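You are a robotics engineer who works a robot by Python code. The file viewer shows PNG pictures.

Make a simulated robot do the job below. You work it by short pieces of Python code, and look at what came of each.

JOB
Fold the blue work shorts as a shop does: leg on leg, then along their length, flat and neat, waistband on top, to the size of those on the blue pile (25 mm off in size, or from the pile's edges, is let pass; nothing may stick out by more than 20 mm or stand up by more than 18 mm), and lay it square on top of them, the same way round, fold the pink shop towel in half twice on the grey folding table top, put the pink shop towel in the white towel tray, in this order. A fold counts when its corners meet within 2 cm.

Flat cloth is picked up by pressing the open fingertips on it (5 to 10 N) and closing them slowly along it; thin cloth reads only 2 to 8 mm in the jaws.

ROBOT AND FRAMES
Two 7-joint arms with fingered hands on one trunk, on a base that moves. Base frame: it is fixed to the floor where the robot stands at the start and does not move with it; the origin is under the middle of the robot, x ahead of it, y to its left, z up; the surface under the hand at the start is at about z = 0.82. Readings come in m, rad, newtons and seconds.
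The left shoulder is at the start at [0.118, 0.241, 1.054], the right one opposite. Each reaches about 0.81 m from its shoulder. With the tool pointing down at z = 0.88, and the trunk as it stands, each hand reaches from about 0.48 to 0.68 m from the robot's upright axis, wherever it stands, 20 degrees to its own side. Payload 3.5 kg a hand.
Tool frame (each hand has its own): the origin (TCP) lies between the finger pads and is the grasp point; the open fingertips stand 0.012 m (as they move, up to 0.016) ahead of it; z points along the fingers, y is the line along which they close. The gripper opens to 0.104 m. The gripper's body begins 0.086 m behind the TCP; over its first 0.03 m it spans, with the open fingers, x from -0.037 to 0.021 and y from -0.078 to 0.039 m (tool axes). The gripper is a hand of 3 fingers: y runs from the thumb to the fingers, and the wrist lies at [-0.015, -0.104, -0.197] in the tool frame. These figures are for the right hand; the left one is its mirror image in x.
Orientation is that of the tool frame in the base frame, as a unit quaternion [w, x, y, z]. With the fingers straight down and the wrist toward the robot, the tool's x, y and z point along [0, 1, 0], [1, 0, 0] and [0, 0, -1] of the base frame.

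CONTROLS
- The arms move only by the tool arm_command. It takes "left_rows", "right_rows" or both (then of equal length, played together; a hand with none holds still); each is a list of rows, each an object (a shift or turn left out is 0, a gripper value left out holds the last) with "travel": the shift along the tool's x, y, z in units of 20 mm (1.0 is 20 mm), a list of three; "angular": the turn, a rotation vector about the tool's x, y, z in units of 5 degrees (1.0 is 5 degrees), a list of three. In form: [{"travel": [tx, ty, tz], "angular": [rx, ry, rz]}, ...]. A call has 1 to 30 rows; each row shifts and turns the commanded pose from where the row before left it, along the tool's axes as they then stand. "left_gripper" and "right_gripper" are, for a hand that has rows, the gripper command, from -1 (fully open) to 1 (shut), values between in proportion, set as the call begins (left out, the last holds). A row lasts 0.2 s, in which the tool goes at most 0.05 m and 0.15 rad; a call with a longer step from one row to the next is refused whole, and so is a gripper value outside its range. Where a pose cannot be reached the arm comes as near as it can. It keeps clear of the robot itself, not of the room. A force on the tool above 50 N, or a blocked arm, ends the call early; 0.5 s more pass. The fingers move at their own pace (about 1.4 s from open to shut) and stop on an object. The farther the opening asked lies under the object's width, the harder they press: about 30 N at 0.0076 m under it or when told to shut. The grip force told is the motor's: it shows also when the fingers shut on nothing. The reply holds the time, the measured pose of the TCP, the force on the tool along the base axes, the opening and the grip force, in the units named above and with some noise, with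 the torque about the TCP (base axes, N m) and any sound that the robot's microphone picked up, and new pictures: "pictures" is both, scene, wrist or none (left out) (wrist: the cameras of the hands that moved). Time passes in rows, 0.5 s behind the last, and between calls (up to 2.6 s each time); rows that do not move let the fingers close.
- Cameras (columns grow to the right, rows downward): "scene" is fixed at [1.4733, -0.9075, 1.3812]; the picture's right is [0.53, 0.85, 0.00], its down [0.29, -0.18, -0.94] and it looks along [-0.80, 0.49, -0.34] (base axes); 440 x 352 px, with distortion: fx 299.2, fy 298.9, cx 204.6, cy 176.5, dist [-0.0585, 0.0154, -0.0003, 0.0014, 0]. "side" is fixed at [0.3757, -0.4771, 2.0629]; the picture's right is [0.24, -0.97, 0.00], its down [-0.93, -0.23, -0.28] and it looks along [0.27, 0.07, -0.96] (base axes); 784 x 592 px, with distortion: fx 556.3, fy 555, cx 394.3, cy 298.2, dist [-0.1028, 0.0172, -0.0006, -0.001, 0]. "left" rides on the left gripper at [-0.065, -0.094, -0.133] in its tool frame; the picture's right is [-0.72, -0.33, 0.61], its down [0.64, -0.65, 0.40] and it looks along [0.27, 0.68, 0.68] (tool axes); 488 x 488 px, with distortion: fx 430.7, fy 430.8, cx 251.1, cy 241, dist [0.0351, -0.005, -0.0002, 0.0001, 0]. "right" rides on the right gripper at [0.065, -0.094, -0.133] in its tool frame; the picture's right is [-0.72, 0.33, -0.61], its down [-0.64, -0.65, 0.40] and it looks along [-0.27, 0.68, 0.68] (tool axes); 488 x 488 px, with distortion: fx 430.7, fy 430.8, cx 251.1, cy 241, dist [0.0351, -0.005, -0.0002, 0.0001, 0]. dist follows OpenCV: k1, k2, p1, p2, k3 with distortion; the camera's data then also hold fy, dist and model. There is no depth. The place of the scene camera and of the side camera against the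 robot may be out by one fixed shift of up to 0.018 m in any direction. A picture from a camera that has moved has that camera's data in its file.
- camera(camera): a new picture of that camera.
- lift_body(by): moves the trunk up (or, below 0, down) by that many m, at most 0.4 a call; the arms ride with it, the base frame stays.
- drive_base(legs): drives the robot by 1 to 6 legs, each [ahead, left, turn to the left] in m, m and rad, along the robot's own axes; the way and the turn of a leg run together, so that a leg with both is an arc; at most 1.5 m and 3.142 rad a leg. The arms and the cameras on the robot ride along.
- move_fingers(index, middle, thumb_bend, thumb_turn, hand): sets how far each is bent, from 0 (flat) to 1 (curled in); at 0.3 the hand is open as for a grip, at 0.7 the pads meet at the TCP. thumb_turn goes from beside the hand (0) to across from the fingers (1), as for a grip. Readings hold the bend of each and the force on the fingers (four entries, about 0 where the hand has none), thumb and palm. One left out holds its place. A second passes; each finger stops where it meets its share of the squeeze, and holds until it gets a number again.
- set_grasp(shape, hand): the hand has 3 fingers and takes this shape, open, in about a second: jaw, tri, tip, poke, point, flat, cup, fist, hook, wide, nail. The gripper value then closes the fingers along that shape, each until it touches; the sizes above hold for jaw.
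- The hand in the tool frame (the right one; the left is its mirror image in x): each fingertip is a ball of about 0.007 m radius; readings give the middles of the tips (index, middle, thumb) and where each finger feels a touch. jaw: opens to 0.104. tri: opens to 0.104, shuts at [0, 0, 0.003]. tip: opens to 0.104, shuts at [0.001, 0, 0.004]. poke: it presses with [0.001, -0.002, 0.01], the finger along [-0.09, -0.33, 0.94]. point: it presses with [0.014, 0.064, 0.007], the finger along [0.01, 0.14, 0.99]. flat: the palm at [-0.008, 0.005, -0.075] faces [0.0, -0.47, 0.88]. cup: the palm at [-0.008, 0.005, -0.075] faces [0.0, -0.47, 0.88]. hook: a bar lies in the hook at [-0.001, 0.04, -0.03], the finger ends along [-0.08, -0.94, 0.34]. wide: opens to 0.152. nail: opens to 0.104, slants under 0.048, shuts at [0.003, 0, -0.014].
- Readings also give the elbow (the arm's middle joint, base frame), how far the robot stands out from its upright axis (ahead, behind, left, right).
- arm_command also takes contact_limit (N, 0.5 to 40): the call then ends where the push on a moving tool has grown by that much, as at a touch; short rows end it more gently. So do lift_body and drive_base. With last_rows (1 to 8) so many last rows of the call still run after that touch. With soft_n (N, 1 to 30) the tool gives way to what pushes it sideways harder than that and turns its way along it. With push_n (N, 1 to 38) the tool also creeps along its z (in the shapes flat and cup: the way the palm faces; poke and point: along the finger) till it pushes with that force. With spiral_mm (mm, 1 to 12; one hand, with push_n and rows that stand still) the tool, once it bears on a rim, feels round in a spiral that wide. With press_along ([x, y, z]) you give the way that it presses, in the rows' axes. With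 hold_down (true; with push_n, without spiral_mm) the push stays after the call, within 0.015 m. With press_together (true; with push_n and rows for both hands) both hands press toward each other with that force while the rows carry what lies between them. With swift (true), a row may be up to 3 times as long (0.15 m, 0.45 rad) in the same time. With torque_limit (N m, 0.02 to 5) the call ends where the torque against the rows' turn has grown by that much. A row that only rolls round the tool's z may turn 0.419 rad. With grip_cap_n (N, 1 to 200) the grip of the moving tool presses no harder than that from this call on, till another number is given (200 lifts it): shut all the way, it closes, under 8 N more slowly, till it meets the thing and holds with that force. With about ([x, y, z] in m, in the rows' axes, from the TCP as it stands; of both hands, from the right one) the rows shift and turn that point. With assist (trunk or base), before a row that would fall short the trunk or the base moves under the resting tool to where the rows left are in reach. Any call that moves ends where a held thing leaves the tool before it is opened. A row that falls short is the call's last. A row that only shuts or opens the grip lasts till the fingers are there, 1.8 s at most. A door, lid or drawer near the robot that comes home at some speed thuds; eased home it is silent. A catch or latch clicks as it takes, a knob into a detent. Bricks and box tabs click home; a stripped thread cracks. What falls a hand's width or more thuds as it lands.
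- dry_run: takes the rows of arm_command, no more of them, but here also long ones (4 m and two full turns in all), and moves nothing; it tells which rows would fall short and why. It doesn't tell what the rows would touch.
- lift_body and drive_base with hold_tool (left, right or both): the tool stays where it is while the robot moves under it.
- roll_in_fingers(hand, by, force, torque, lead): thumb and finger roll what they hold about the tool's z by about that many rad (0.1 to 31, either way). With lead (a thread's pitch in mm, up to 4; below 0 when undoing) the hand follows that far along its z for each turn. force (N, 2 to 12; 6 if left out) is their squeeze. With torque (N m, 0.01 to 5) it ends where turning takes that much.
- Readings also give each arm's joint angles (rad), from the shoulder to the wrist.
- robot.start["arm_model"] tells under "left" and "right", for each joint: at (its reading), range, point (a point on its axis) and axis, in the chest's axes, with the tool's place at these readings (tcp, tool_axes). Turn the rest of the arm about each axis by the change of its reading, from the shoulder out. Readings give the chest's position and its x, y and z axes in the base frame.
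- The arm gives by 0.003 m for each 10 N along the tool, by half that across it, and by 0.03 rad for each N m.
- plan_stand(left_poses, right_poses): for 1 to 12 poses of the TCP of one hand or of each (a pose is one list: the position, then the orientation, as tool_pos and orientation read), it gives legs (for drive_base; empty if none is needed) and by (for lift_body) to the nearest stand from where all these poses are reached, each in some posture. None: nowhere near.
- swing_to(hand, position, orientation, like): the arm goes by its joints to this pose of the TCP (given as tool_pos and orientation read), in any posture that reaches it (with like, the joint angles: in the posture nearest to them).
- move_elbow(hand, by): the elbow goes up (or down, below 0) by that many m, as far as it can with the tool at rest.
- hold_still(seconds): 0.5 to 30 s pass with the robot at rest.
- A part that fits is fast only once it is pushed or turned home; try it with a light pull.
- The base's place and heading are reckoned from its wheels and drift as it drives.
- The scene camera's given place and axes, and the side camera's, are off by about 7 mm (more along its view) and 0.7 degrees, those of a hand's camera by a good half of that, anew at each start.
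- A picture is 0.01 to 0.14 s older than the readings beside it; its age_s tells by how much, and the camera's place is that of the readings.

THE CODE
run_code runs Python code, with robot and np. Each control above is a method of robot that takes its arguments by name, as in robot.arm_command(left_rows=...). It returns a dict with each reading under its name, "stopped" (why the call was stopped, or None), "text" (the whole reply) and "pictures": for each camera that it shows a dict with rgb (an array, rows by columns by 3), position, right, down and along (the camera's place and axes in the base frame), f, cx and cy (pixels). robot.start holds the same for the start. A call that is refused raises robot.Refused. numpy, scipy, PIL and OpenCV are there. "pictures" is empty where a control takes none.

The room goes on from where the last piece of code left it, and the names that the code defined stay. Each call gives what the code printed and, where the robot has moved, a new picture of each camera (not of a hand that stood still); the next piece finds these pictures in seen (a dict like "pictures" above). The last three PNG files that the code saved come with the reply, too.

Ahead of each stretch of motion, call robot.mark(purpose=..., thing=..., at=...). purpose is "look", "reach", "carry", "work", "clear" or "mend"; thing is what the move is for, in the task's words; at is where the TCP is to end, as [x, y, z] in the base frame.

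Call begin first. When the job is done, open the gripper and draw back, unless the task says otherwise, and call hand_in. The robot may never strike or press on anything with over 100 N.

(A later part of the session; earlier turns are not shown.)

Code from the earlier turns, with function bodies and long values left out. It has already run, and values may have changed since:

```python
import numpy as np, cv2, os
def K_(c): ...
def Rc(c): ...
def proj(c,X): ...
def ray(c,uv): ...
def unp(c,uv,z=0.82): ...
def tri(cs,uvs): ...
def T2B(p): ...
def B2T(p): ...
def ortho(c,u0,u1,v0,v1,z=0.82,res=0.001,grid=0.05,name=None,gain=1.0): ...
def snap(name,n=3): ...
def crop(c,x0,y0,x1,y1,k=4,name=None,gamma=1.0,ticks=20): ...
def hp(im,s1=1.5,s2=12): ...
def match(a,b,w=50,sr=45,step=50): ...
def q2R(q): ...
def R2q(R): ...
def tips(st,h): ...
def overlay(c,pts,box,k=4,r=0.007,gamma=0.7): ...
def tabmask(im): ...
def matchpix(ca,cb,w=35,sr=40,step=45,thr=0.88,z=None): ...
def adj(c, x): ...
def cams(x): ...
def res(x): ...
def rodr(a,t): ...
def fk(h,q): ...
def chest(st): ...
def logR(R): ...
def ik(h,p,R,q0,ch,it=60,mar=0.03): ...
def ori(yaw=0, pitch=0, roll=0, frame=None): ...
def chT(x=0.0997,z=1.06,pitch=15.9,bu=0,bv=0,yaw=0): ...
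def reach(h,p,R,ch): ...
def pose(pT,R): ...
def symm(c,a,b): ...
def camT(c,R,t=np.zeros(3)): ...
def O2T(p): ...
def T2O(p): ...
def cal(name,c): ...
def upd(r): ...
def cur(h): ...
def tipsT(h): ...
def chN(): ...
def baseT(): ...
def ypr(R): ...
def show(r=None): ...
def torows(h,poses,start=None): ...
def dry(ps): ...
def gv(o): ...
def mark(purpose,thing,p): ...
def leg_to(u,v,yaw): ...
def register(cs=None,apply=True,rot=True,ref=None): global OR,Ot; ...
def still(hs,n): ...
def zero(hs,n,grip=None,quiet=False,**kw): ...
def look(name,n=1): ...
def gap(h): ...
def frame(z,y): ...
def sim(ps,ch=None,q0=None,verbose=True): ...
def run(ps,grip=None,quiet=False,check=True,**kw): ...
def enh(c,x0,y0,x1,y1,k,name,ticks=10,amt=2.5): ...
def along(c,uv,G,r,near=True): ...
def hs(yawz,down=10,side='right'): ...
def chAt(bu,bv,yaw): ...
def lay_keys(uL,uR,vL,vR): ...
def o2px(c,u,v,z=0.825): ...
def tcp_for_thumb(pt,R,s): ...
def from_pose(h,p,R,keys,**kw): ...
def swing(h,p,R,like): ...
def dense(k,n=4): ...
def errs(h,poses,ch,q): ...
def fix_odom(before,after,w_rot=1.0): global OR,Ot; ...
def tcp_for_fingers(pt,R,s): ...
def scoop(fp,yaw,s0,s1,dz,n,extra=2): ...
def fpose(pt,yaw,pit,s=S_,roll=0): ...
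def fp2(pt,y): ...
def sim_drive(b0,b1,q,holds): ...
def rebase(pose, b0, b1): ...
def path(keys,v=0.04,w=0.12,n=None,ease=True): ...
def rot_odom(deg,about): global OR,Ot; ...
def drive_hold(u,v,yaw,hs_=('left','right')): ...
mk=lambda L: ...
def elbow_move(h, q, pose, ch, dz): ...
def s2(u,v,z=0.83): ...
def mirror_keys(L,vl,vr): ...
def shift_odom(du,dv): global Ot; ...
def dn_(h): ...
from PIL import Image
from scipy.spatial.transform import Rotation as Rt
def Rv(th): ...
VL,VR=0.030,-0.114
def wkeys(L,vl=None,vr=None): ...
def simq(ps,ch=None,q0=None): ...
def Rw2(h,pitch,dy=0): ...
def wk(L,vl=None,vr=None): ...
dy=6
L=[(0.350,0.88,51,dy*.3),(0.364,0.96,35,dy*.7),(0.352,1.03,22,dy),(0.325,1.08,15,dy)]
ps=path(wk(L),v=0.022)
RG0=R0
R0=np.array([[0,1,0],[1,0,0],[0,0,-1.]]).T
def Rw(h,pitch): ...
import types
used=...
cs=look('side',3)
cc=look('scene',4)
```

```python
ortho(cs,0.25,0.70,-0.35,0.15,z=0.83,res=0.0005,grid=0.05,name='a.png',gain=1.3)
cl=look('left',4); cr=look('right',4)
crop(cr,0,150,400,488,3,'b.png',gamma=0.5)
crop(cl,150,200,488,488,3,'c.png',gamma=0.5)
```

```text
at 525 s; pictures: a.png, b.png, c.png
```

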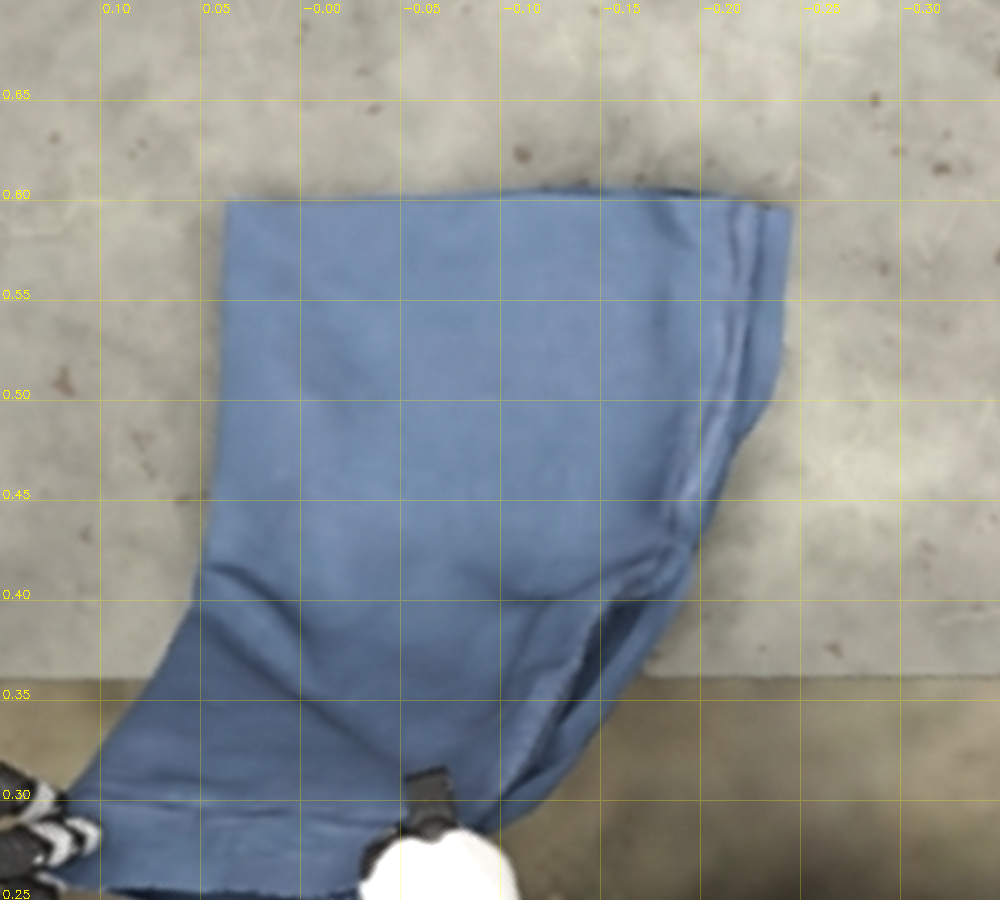

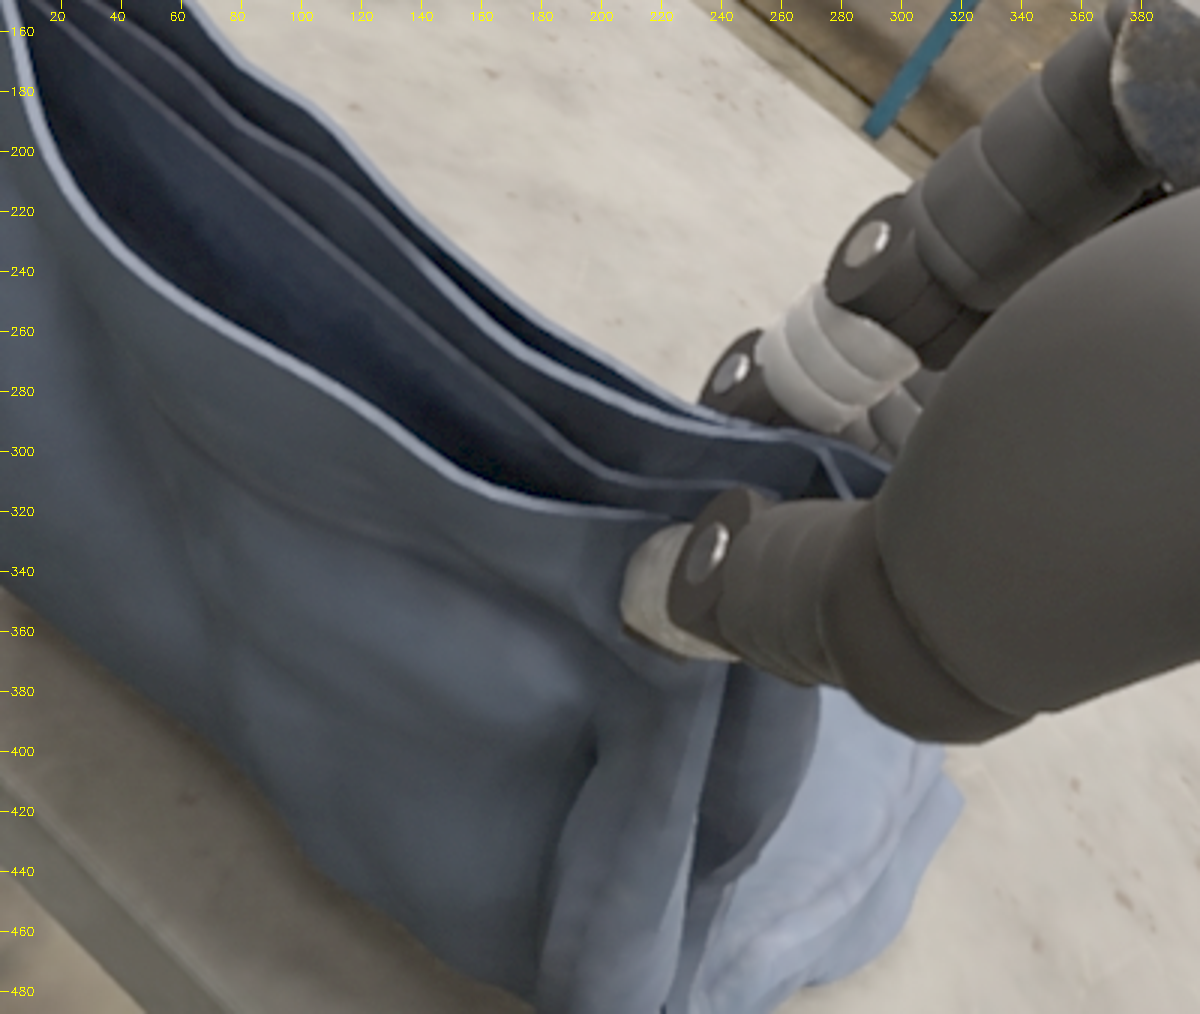

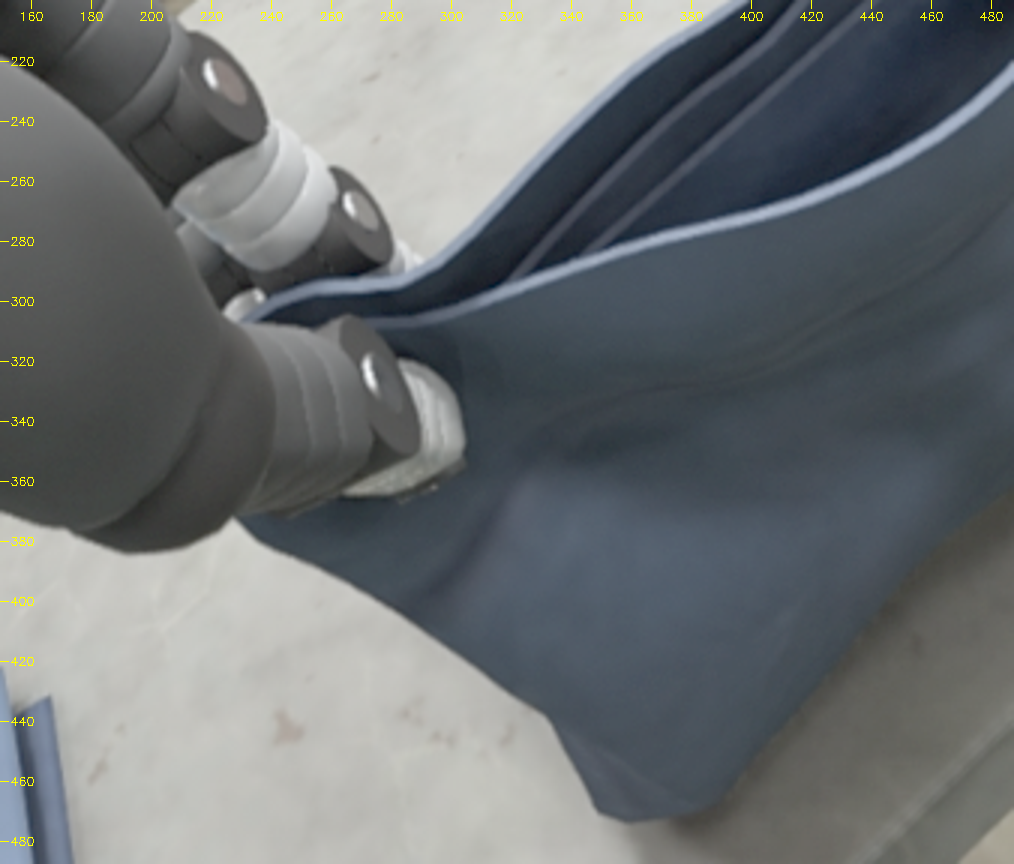

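```python
p0=robot.start['pictures']; print(p0.keys())
Image.fromarray(p0['side']['rgb']).resize((1568,1184),Image.LANCZOS).save('a.png')
cr=look('right',8)
enh(cr,140,330,340,488,6,'b.png',ticks=20,amt=1.5)
im=cr['rgb'][330:488,140:340].astype(float); im=np.clip(im/ np.percentile(im,60)*140,0,255)
Image.fromarray(im.astype(np.uint8)).resize((1200,948),Image.BICUBIC).save('c.png')
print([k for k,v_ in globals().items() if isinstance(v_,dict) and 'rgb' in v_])
```

```text
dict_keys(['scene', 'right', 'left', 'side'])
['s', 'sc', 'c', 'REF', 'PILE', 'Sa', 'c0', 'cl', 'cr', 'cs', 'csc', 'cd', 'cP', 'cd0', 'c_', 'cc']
at 525 s; pictures: a.png, b.png, c.png
```

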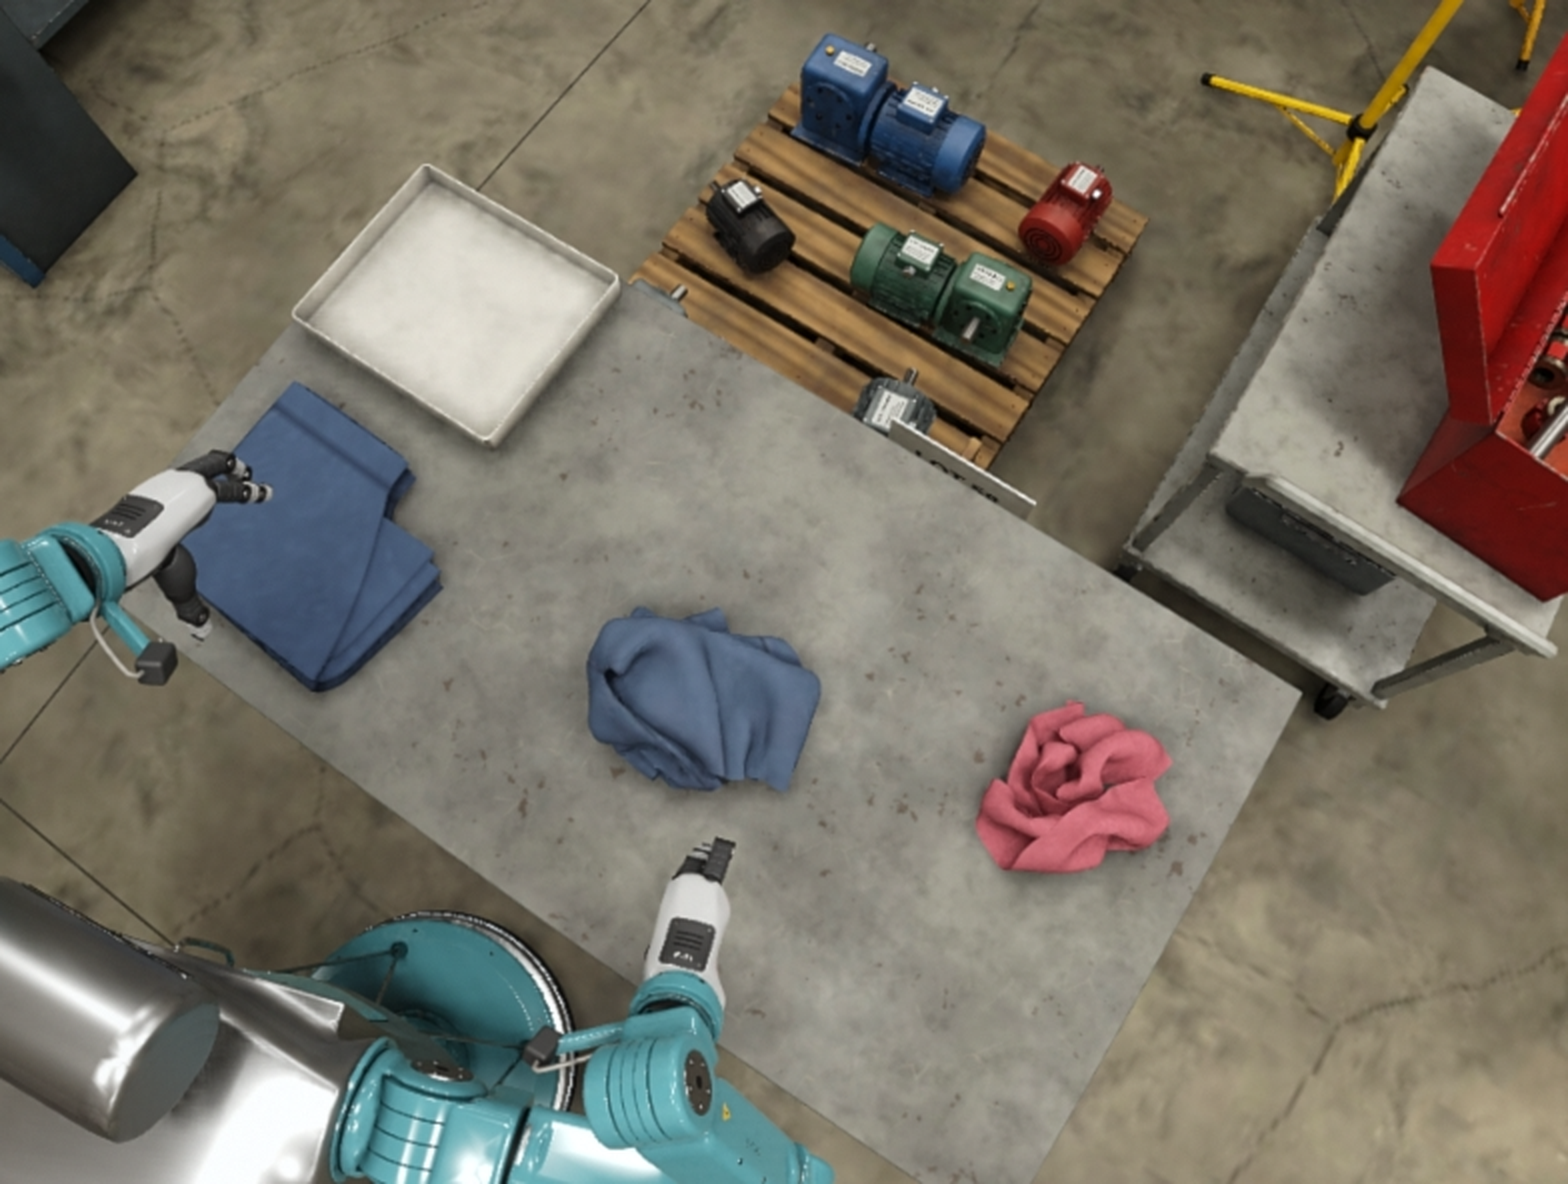

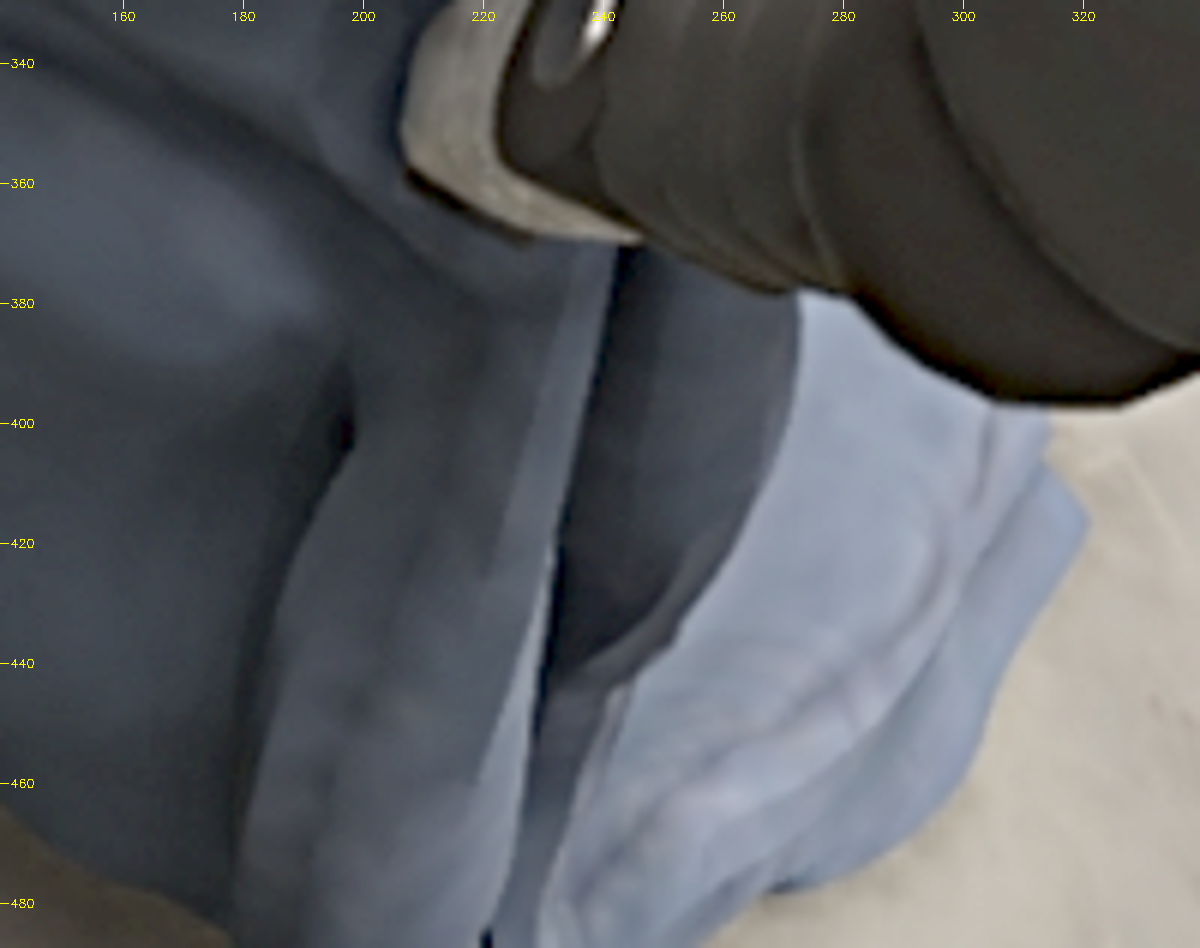

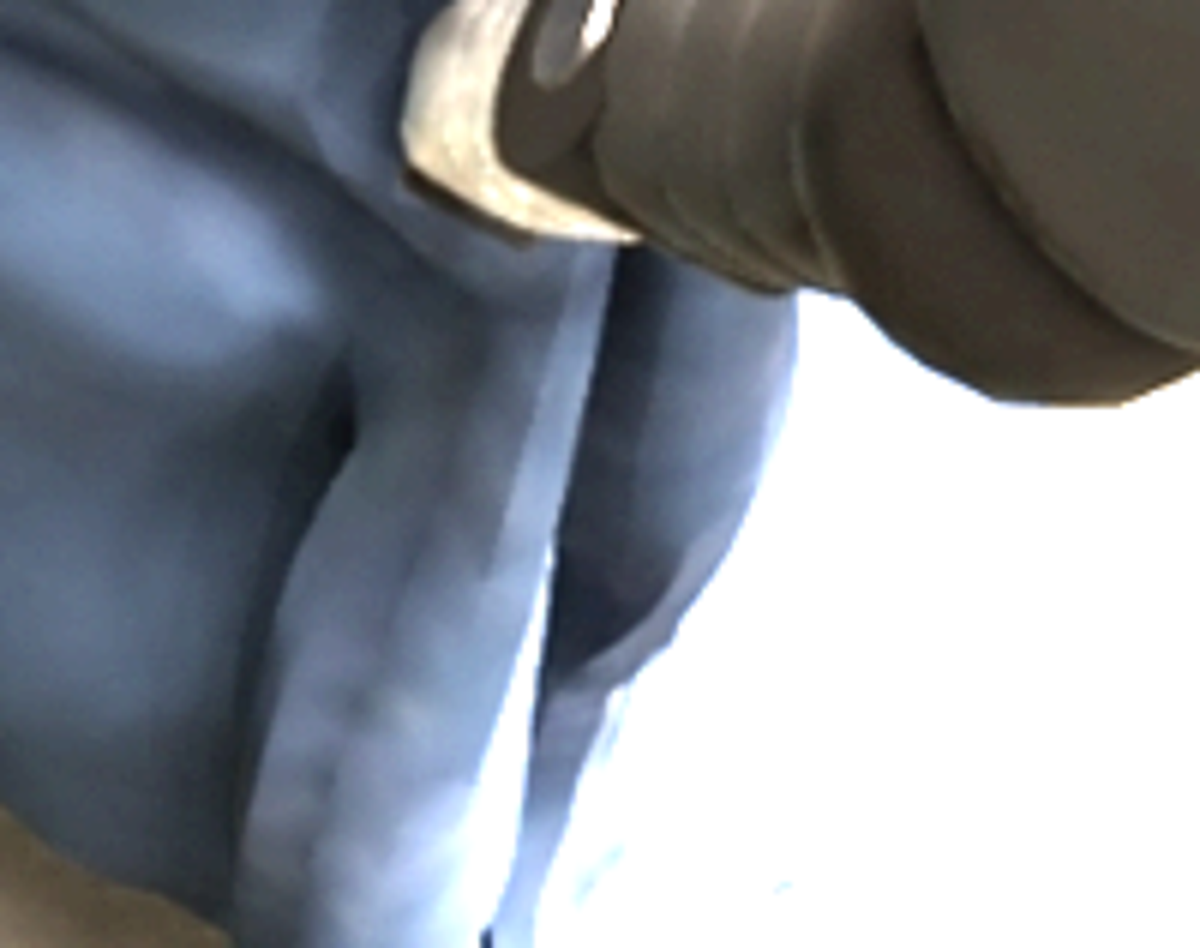

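```python
ps=path(wk([(0.279,1.122,11,8)]),v=0.016); print(len(ps['left']))
mark('work','blue work shorts: draw the legs toward the table edge',[0.279,VL,1.122])
r=run(ps)
cs=look('side',3); cc=look('scene',4)
ortho(cs,0.20,0.65,-0.35,0.15,z=0.83,res=0.0005,grid=0.05,name='a.png',gain=1.3)
enh(cc,150,100,290,240,8,'b.png')
```

```text
6
left [0.2811 0.0298 1.1218] [-16.6  12.  -14.2] F [-0.4 -1.1 -0.8] open 0.0 grip 30.1 ff [0.0, 0.0, 0.0, 0.0, 0.1, 0.0] elb [0.19 0.35 1.11]
right [ 0.2788 -0.1138  1.1218] [16.5 12.  14.1] F [-0.1  3.1 -0.8] open 0.0001 grip 29.6 ff [0.1, 0.1, 0.1, 0.0, 0.0, 0.0] elb [ 0.21 -0.44  1.12]
t 526.2 base [-0.179 -0.058  0.424] chest [-0.0772 -0.0579  1.0575]
at 527 s; pictures: scene, right, left, side, a.png, b.png
```

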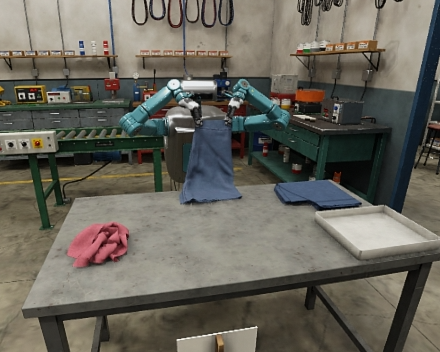

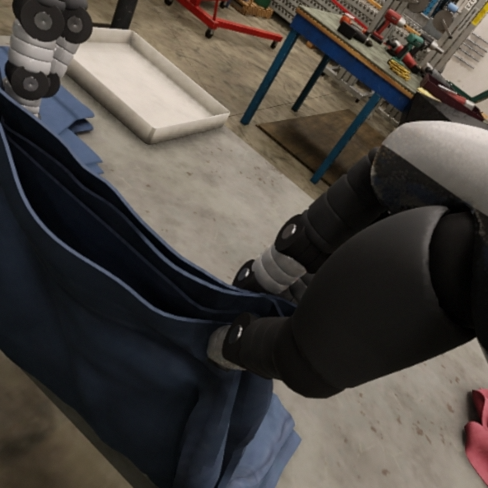

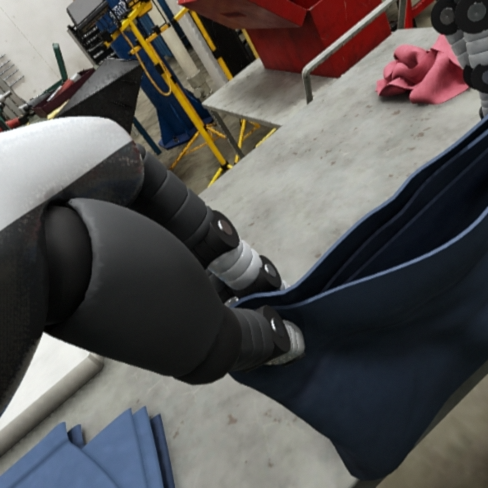

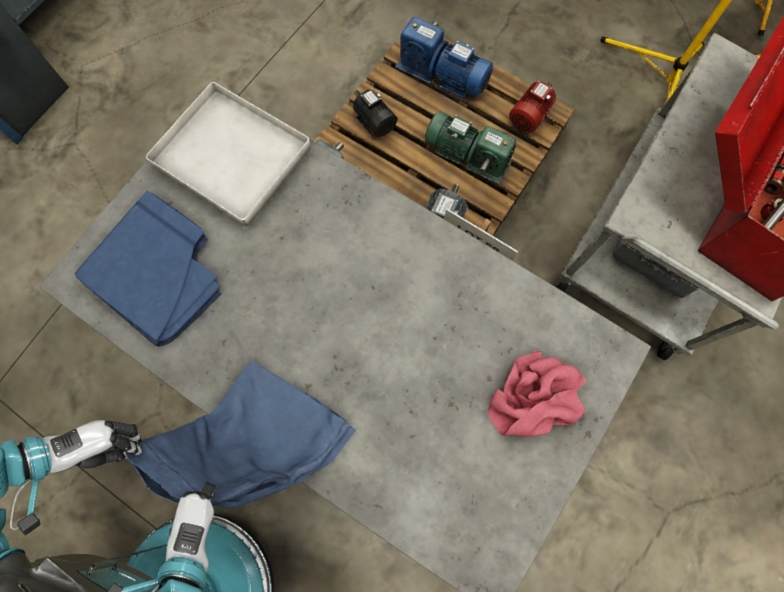

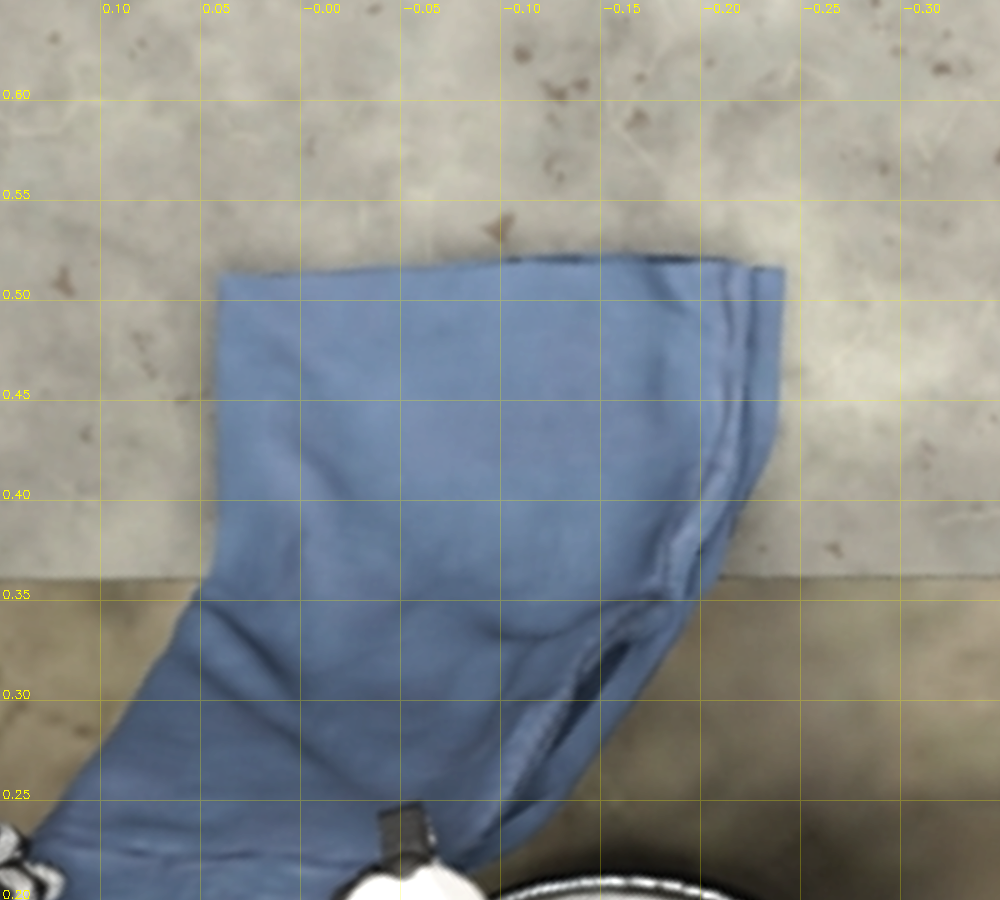

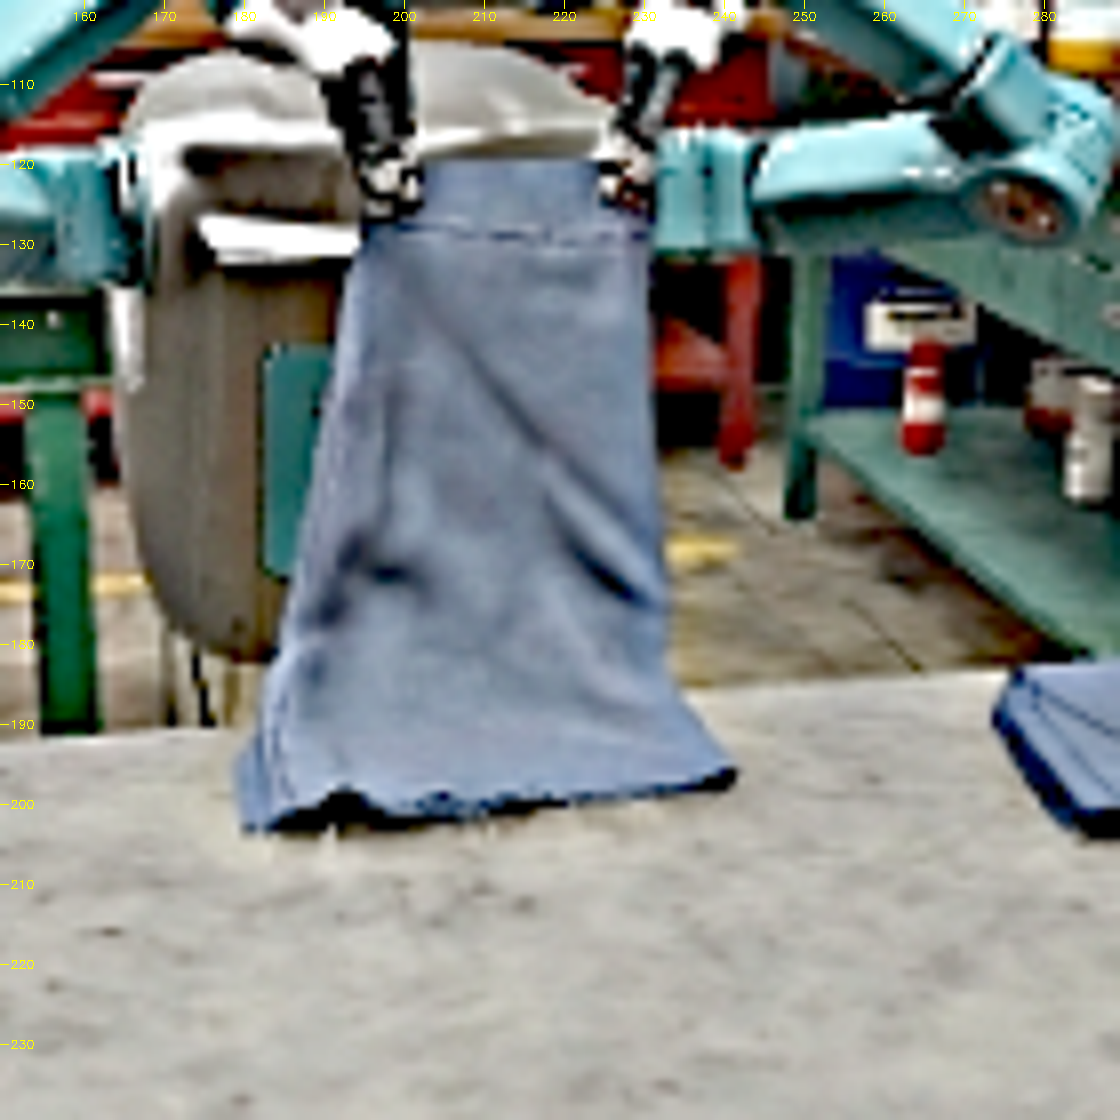

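```python
KF=[(0.308,1.085,11,8),(0.362,1.052,9,7),(0.46,0.970,2,4),(0.525,0.897,-4,2),(0.552,0.856,-8,0)]
for pend in (-4,-8,-12,-16):
    K=KF[:-1]+[(0.552,0.856,pend,0)]
    r_,t_=simq(path(wk(K),v=0.02)); print(pend,t_)
ps=path(wk(KF),v=0.02); print(len(ps['left'])); print(dry(ps))
```

```text
-4 sim left err 0.0002 lowest joint over table 1.005 q [ 1.62  0.31 -1.11  1.04  1.11 -1.14  0.59] elbow [0.23 0.25 1.  ]
sim right err 0.0002 lowest joint over table 1.005 q [ 1.62  0.26 -1.11  1.03  1.07 -1.14  0.65] elbow [ 0.24 -0.35  1.  ]

-8 sim left err 0.0002 lowest joint over table 1.013 q [ 1.65  0.26 -1.1   0.92  1.16 -1.18  0.53] elbow [0.23 0.24 1.01]
sim right err 0.0002 lowest joint over table 1.013 q [ 1.66  0.21 -1.1   0.9   1.13 -1.18  0.58] elbow [ 0.24 -0.33  1.01]

-12 sim left err 0.0002 lowest joint over table 1.021 q [ 1.69  0.2  -1.09  0.77  1.21 -1.23  0.46] elbow [0.24 0.22 1.02]
sim right err 0.0002 lowest joint over table 1.021 q [ 1.69  0.15 -1.09  0.75  1.18 -1.22  0.51] elbow [ 0.24 -0.31  1.02]

-16 sim left err 0.0003 lowest joint over table 1.025 q [ 1.73  0.11 -1.08  0.57  1.26 -1.27  0.36] elbow [0.24 0.19 1.03]
sim right err 0.0003 lowest joint over table 1.025 q [ 1.74  0.06 -1.08  0.54  1.23 -1.25  0.4 ] elbow [ 0.25 -0.29  1.03]

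21
dry: 21 rows; every row is in reach
left fingertips at the last pose, as now bent (base frame): [[0.524, -0.175, 0.854], [0.531, -0.162, 0.851], [0.515, -0.162, 0.854]]
right fingertips at the last pose, as now bent (base frame): [[0.481, -0.296, 0.854], [0.476, -0.312, 0.849], [0.465, -0.298, 0.855]]
{'stopped': None, 'text': 'every row is in reach\nleft fingertips at the last pose, as now bent (base frame): [[0.524, -0.175, 0.854], [0.531, -0.162, 0.851], [0.515, -0.162, 0.854]]\nright fingertips at the last pose, as now bent (base frame): [[0.481, -0.296, 0.854], [0.476, -0.312, 0.849], [0.465, -0.298, 0.855]]', 'every row is in reach': '', 'left fingertips at the last pose, as now bent (base frame)': [[0.524, -0.175, 0.854], [0.531, -0.162, 0.851], [0.515, -0.162, 0.854]], 'right fingertips at the last pose, as now bent (base frame)': [[0.481, -0.296, 0.854], [0.476, -0.312, 0.849], [0.465, -0.298, 0.855]], 'pictures': {}}
at 527 s; pictures: scene, side
```

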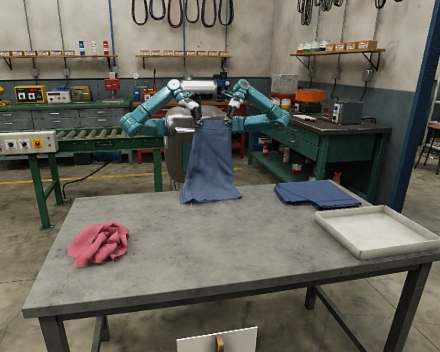

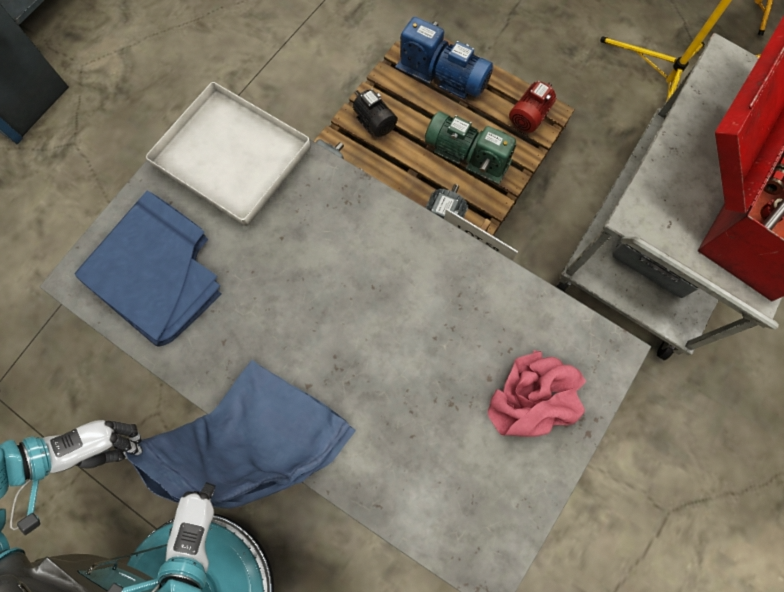

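```python
ps=path(wk(KF[:3]),v=0.018); print(len(ps['left']))
mark('work','blue work shorts: fold along the length, waistband on top',[0.552,VL,0.856])
r=run(ps)
cs=look('side',3); cc=look('scene',4)
ortho(cs,0.20,0.65,-0.35,0.15,z=0.83,res=0.0005,grid=0.05,name='a.png',gain=1.3)
enh(cc,150,100,290,240,8,'b.png')
cl=look('left',3); cr=look('right',3)
def pair(cl,cr,name,g=0.6,k=2):
    im=np.hstack([cl['rgb'],cr['rgb']]).astype(float)/255
    Image.fromarray((np.clip(im,0,1)**g*255).astype(np.uint8)).resize((976*k,488*k),Image.BICUBIC).save(name)
pair(cl,cr,'c.png')
```

```text
15
left [0.4595 0.0307 0.971 ] [-12.3   3.  -15.7] F [-0.2 -1.4 -0.1] open 0.0 grip 30.3 ff [0.1, 0.0, 0.0, 0.0, 0.0, 0.0] elb [0.21 0.32 1.02]
right [ 0.4603 -0.1141  0.9706] [12.1  3.4 15.5] F [0.1 0.8 0.9] open 0.0001 grip 29.8 ff [0.1, 0.0, 0.0, 0.0, 0.0, 0.0] elb [ 0.22 -0.41  1.03]
t 530.0 base [-0.179 -0.058  0.424] chest [-0.0775 -0.0589  1.0575]
at 530 s; pictures: scene, right, left, side, a.png, b.png, c.png
```

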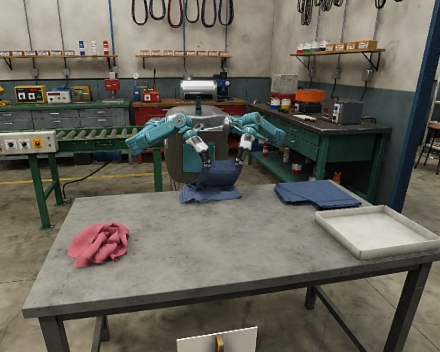

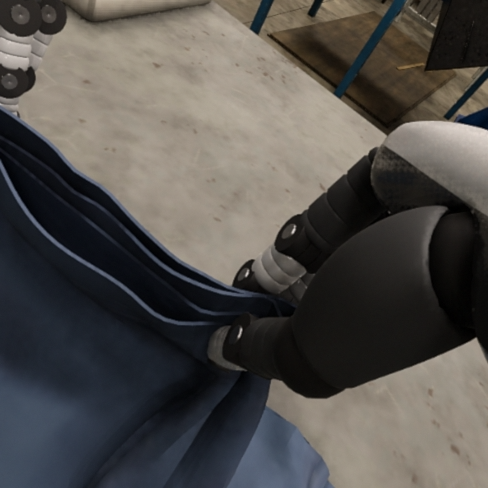

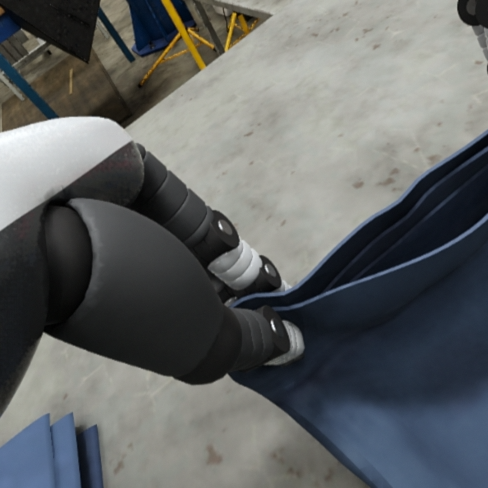

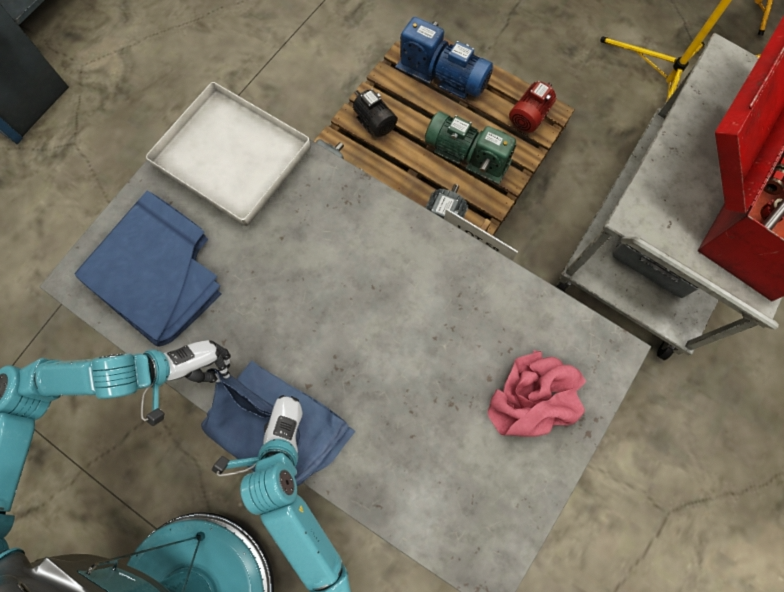

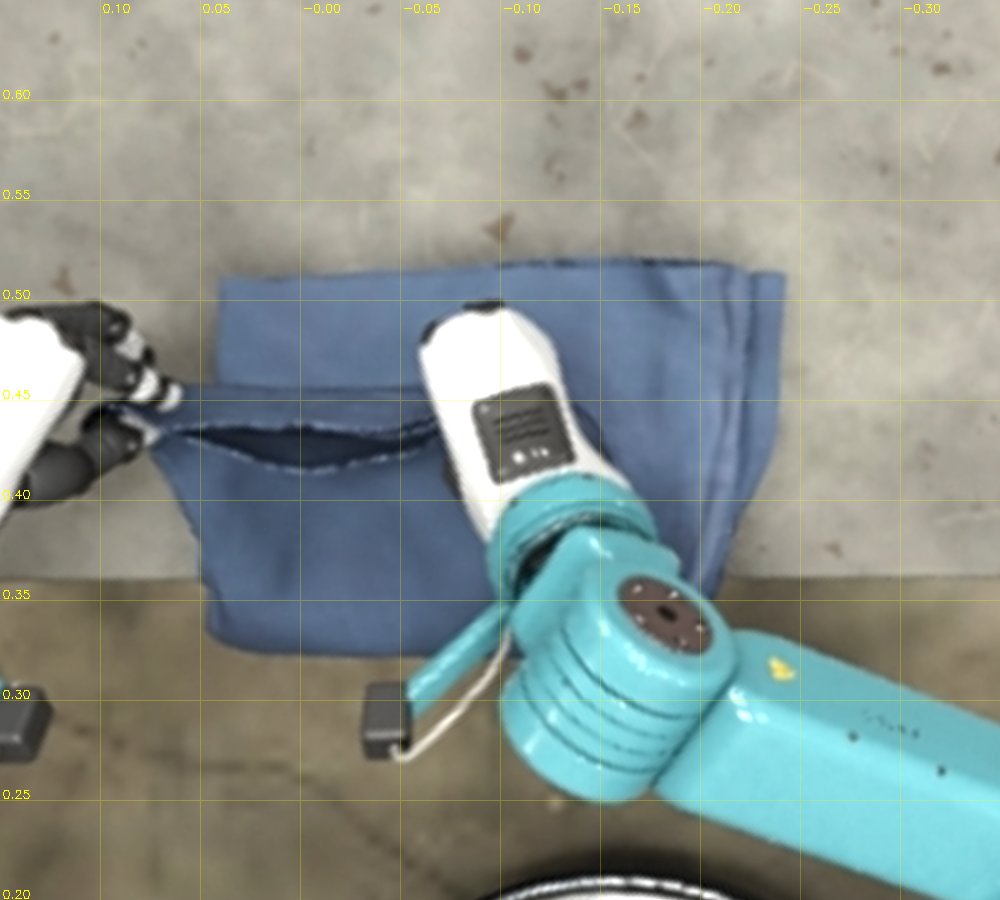

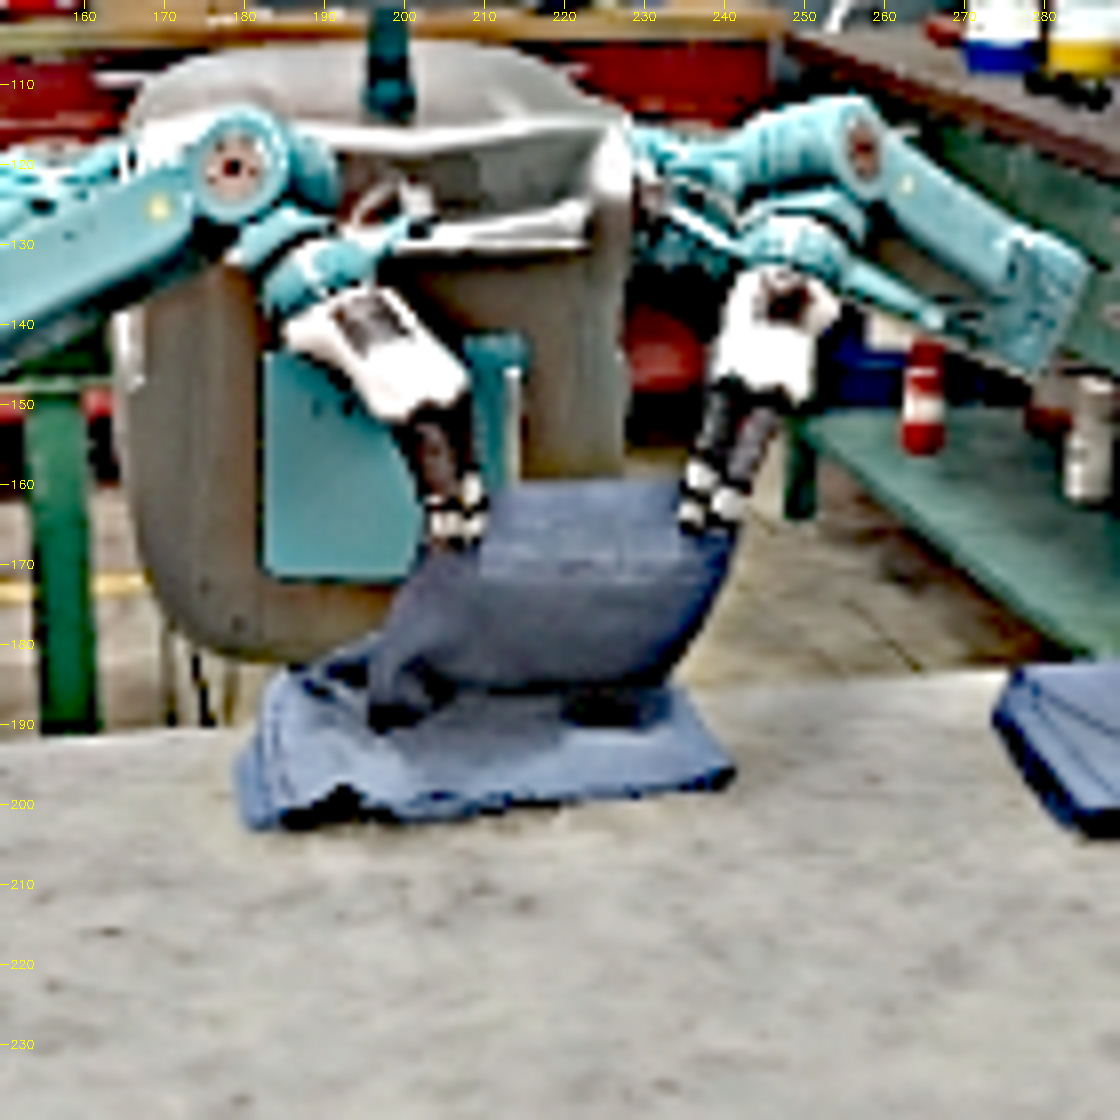

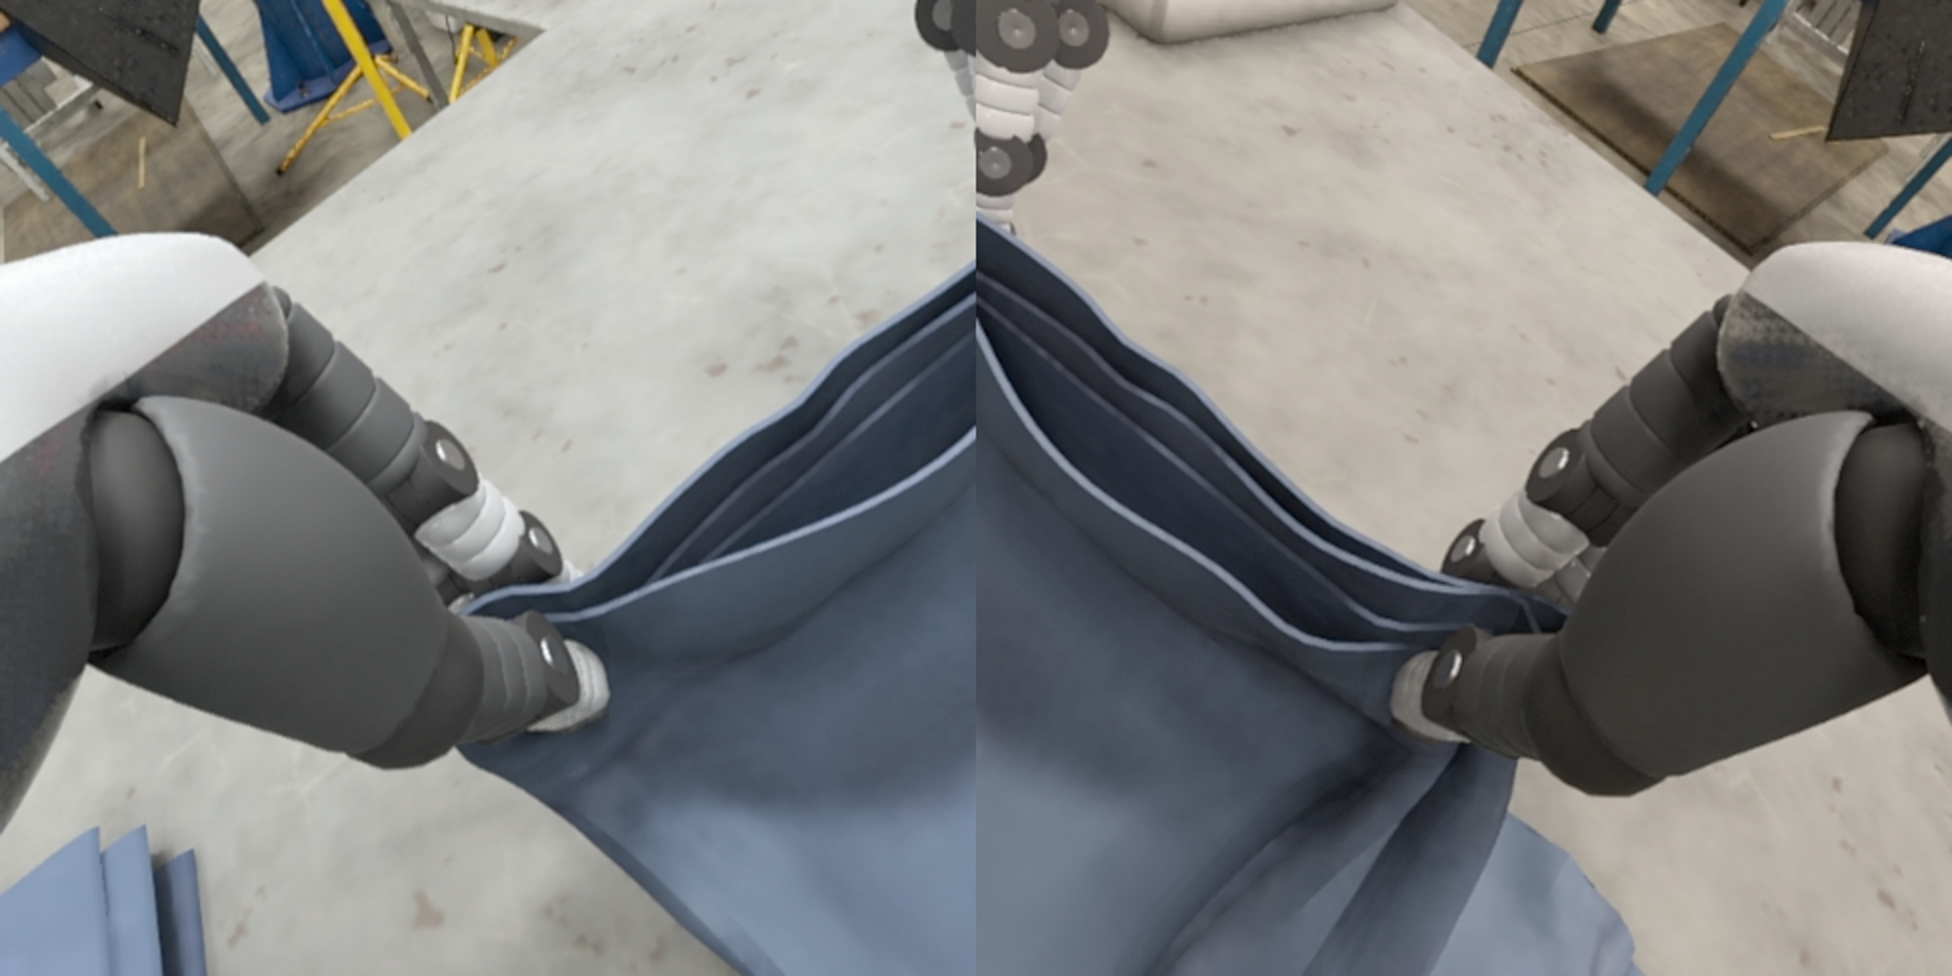

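```python
cc=look('scene',12)
crop(cc,172,150,252,210,16,'a.png',gamma=0.6,ticks=10)
cr=look('right',6)
im=cr['rgb'][330:488,60:360].astype(float); im=np.clip(im/ np.percentile(im,70)*140,0,255)
Image.fromarray(im.astype(np.uint8)).resize((1500,790),Image.BICUBIC).save('b.png')
print(O2T(cc['position']) , cc['position'])
for uv in [(197,190),(204,186),(197,180),(186,185)]:
    print(uv,[unp(cc,np.array([uv]),z).round(3) for z in (0.84,0.86,0.88)])
```

```text
[1.7175 0.2411 1.3806] [ 1.694  -0.3661  1.3806]
(197, 190) [array([[ 0.424, -0.15 ,  0.84 ]]), array([[ 0.471, -0.158,  0.86 ]]), array([[ 0.518, -0.166,  0.88 ]])]
(204, 186) [array([[ 0.382, -0.108,  0.84 ]]), array([[ 0.43 , -0.118,  0.86 ]]), array([[ 0.479, -0.127,  0.88 ]])]
(197, 180) [array([[ 0.295, -0.128,  0.84 ]]), array([[ 0.347, -0.137,  0.86 ]]), array([[ 0.399, -0.145,  0.88 ]])]
(186, 185) [array([[ 0.353, -0.192,  0.84 ]]), array([[ 0.402, -0.198,  0.86 ]]), array([[ 0.452, -0.205,  0.88 ]])]
at 530 s; pictures: a.png, b.png
```

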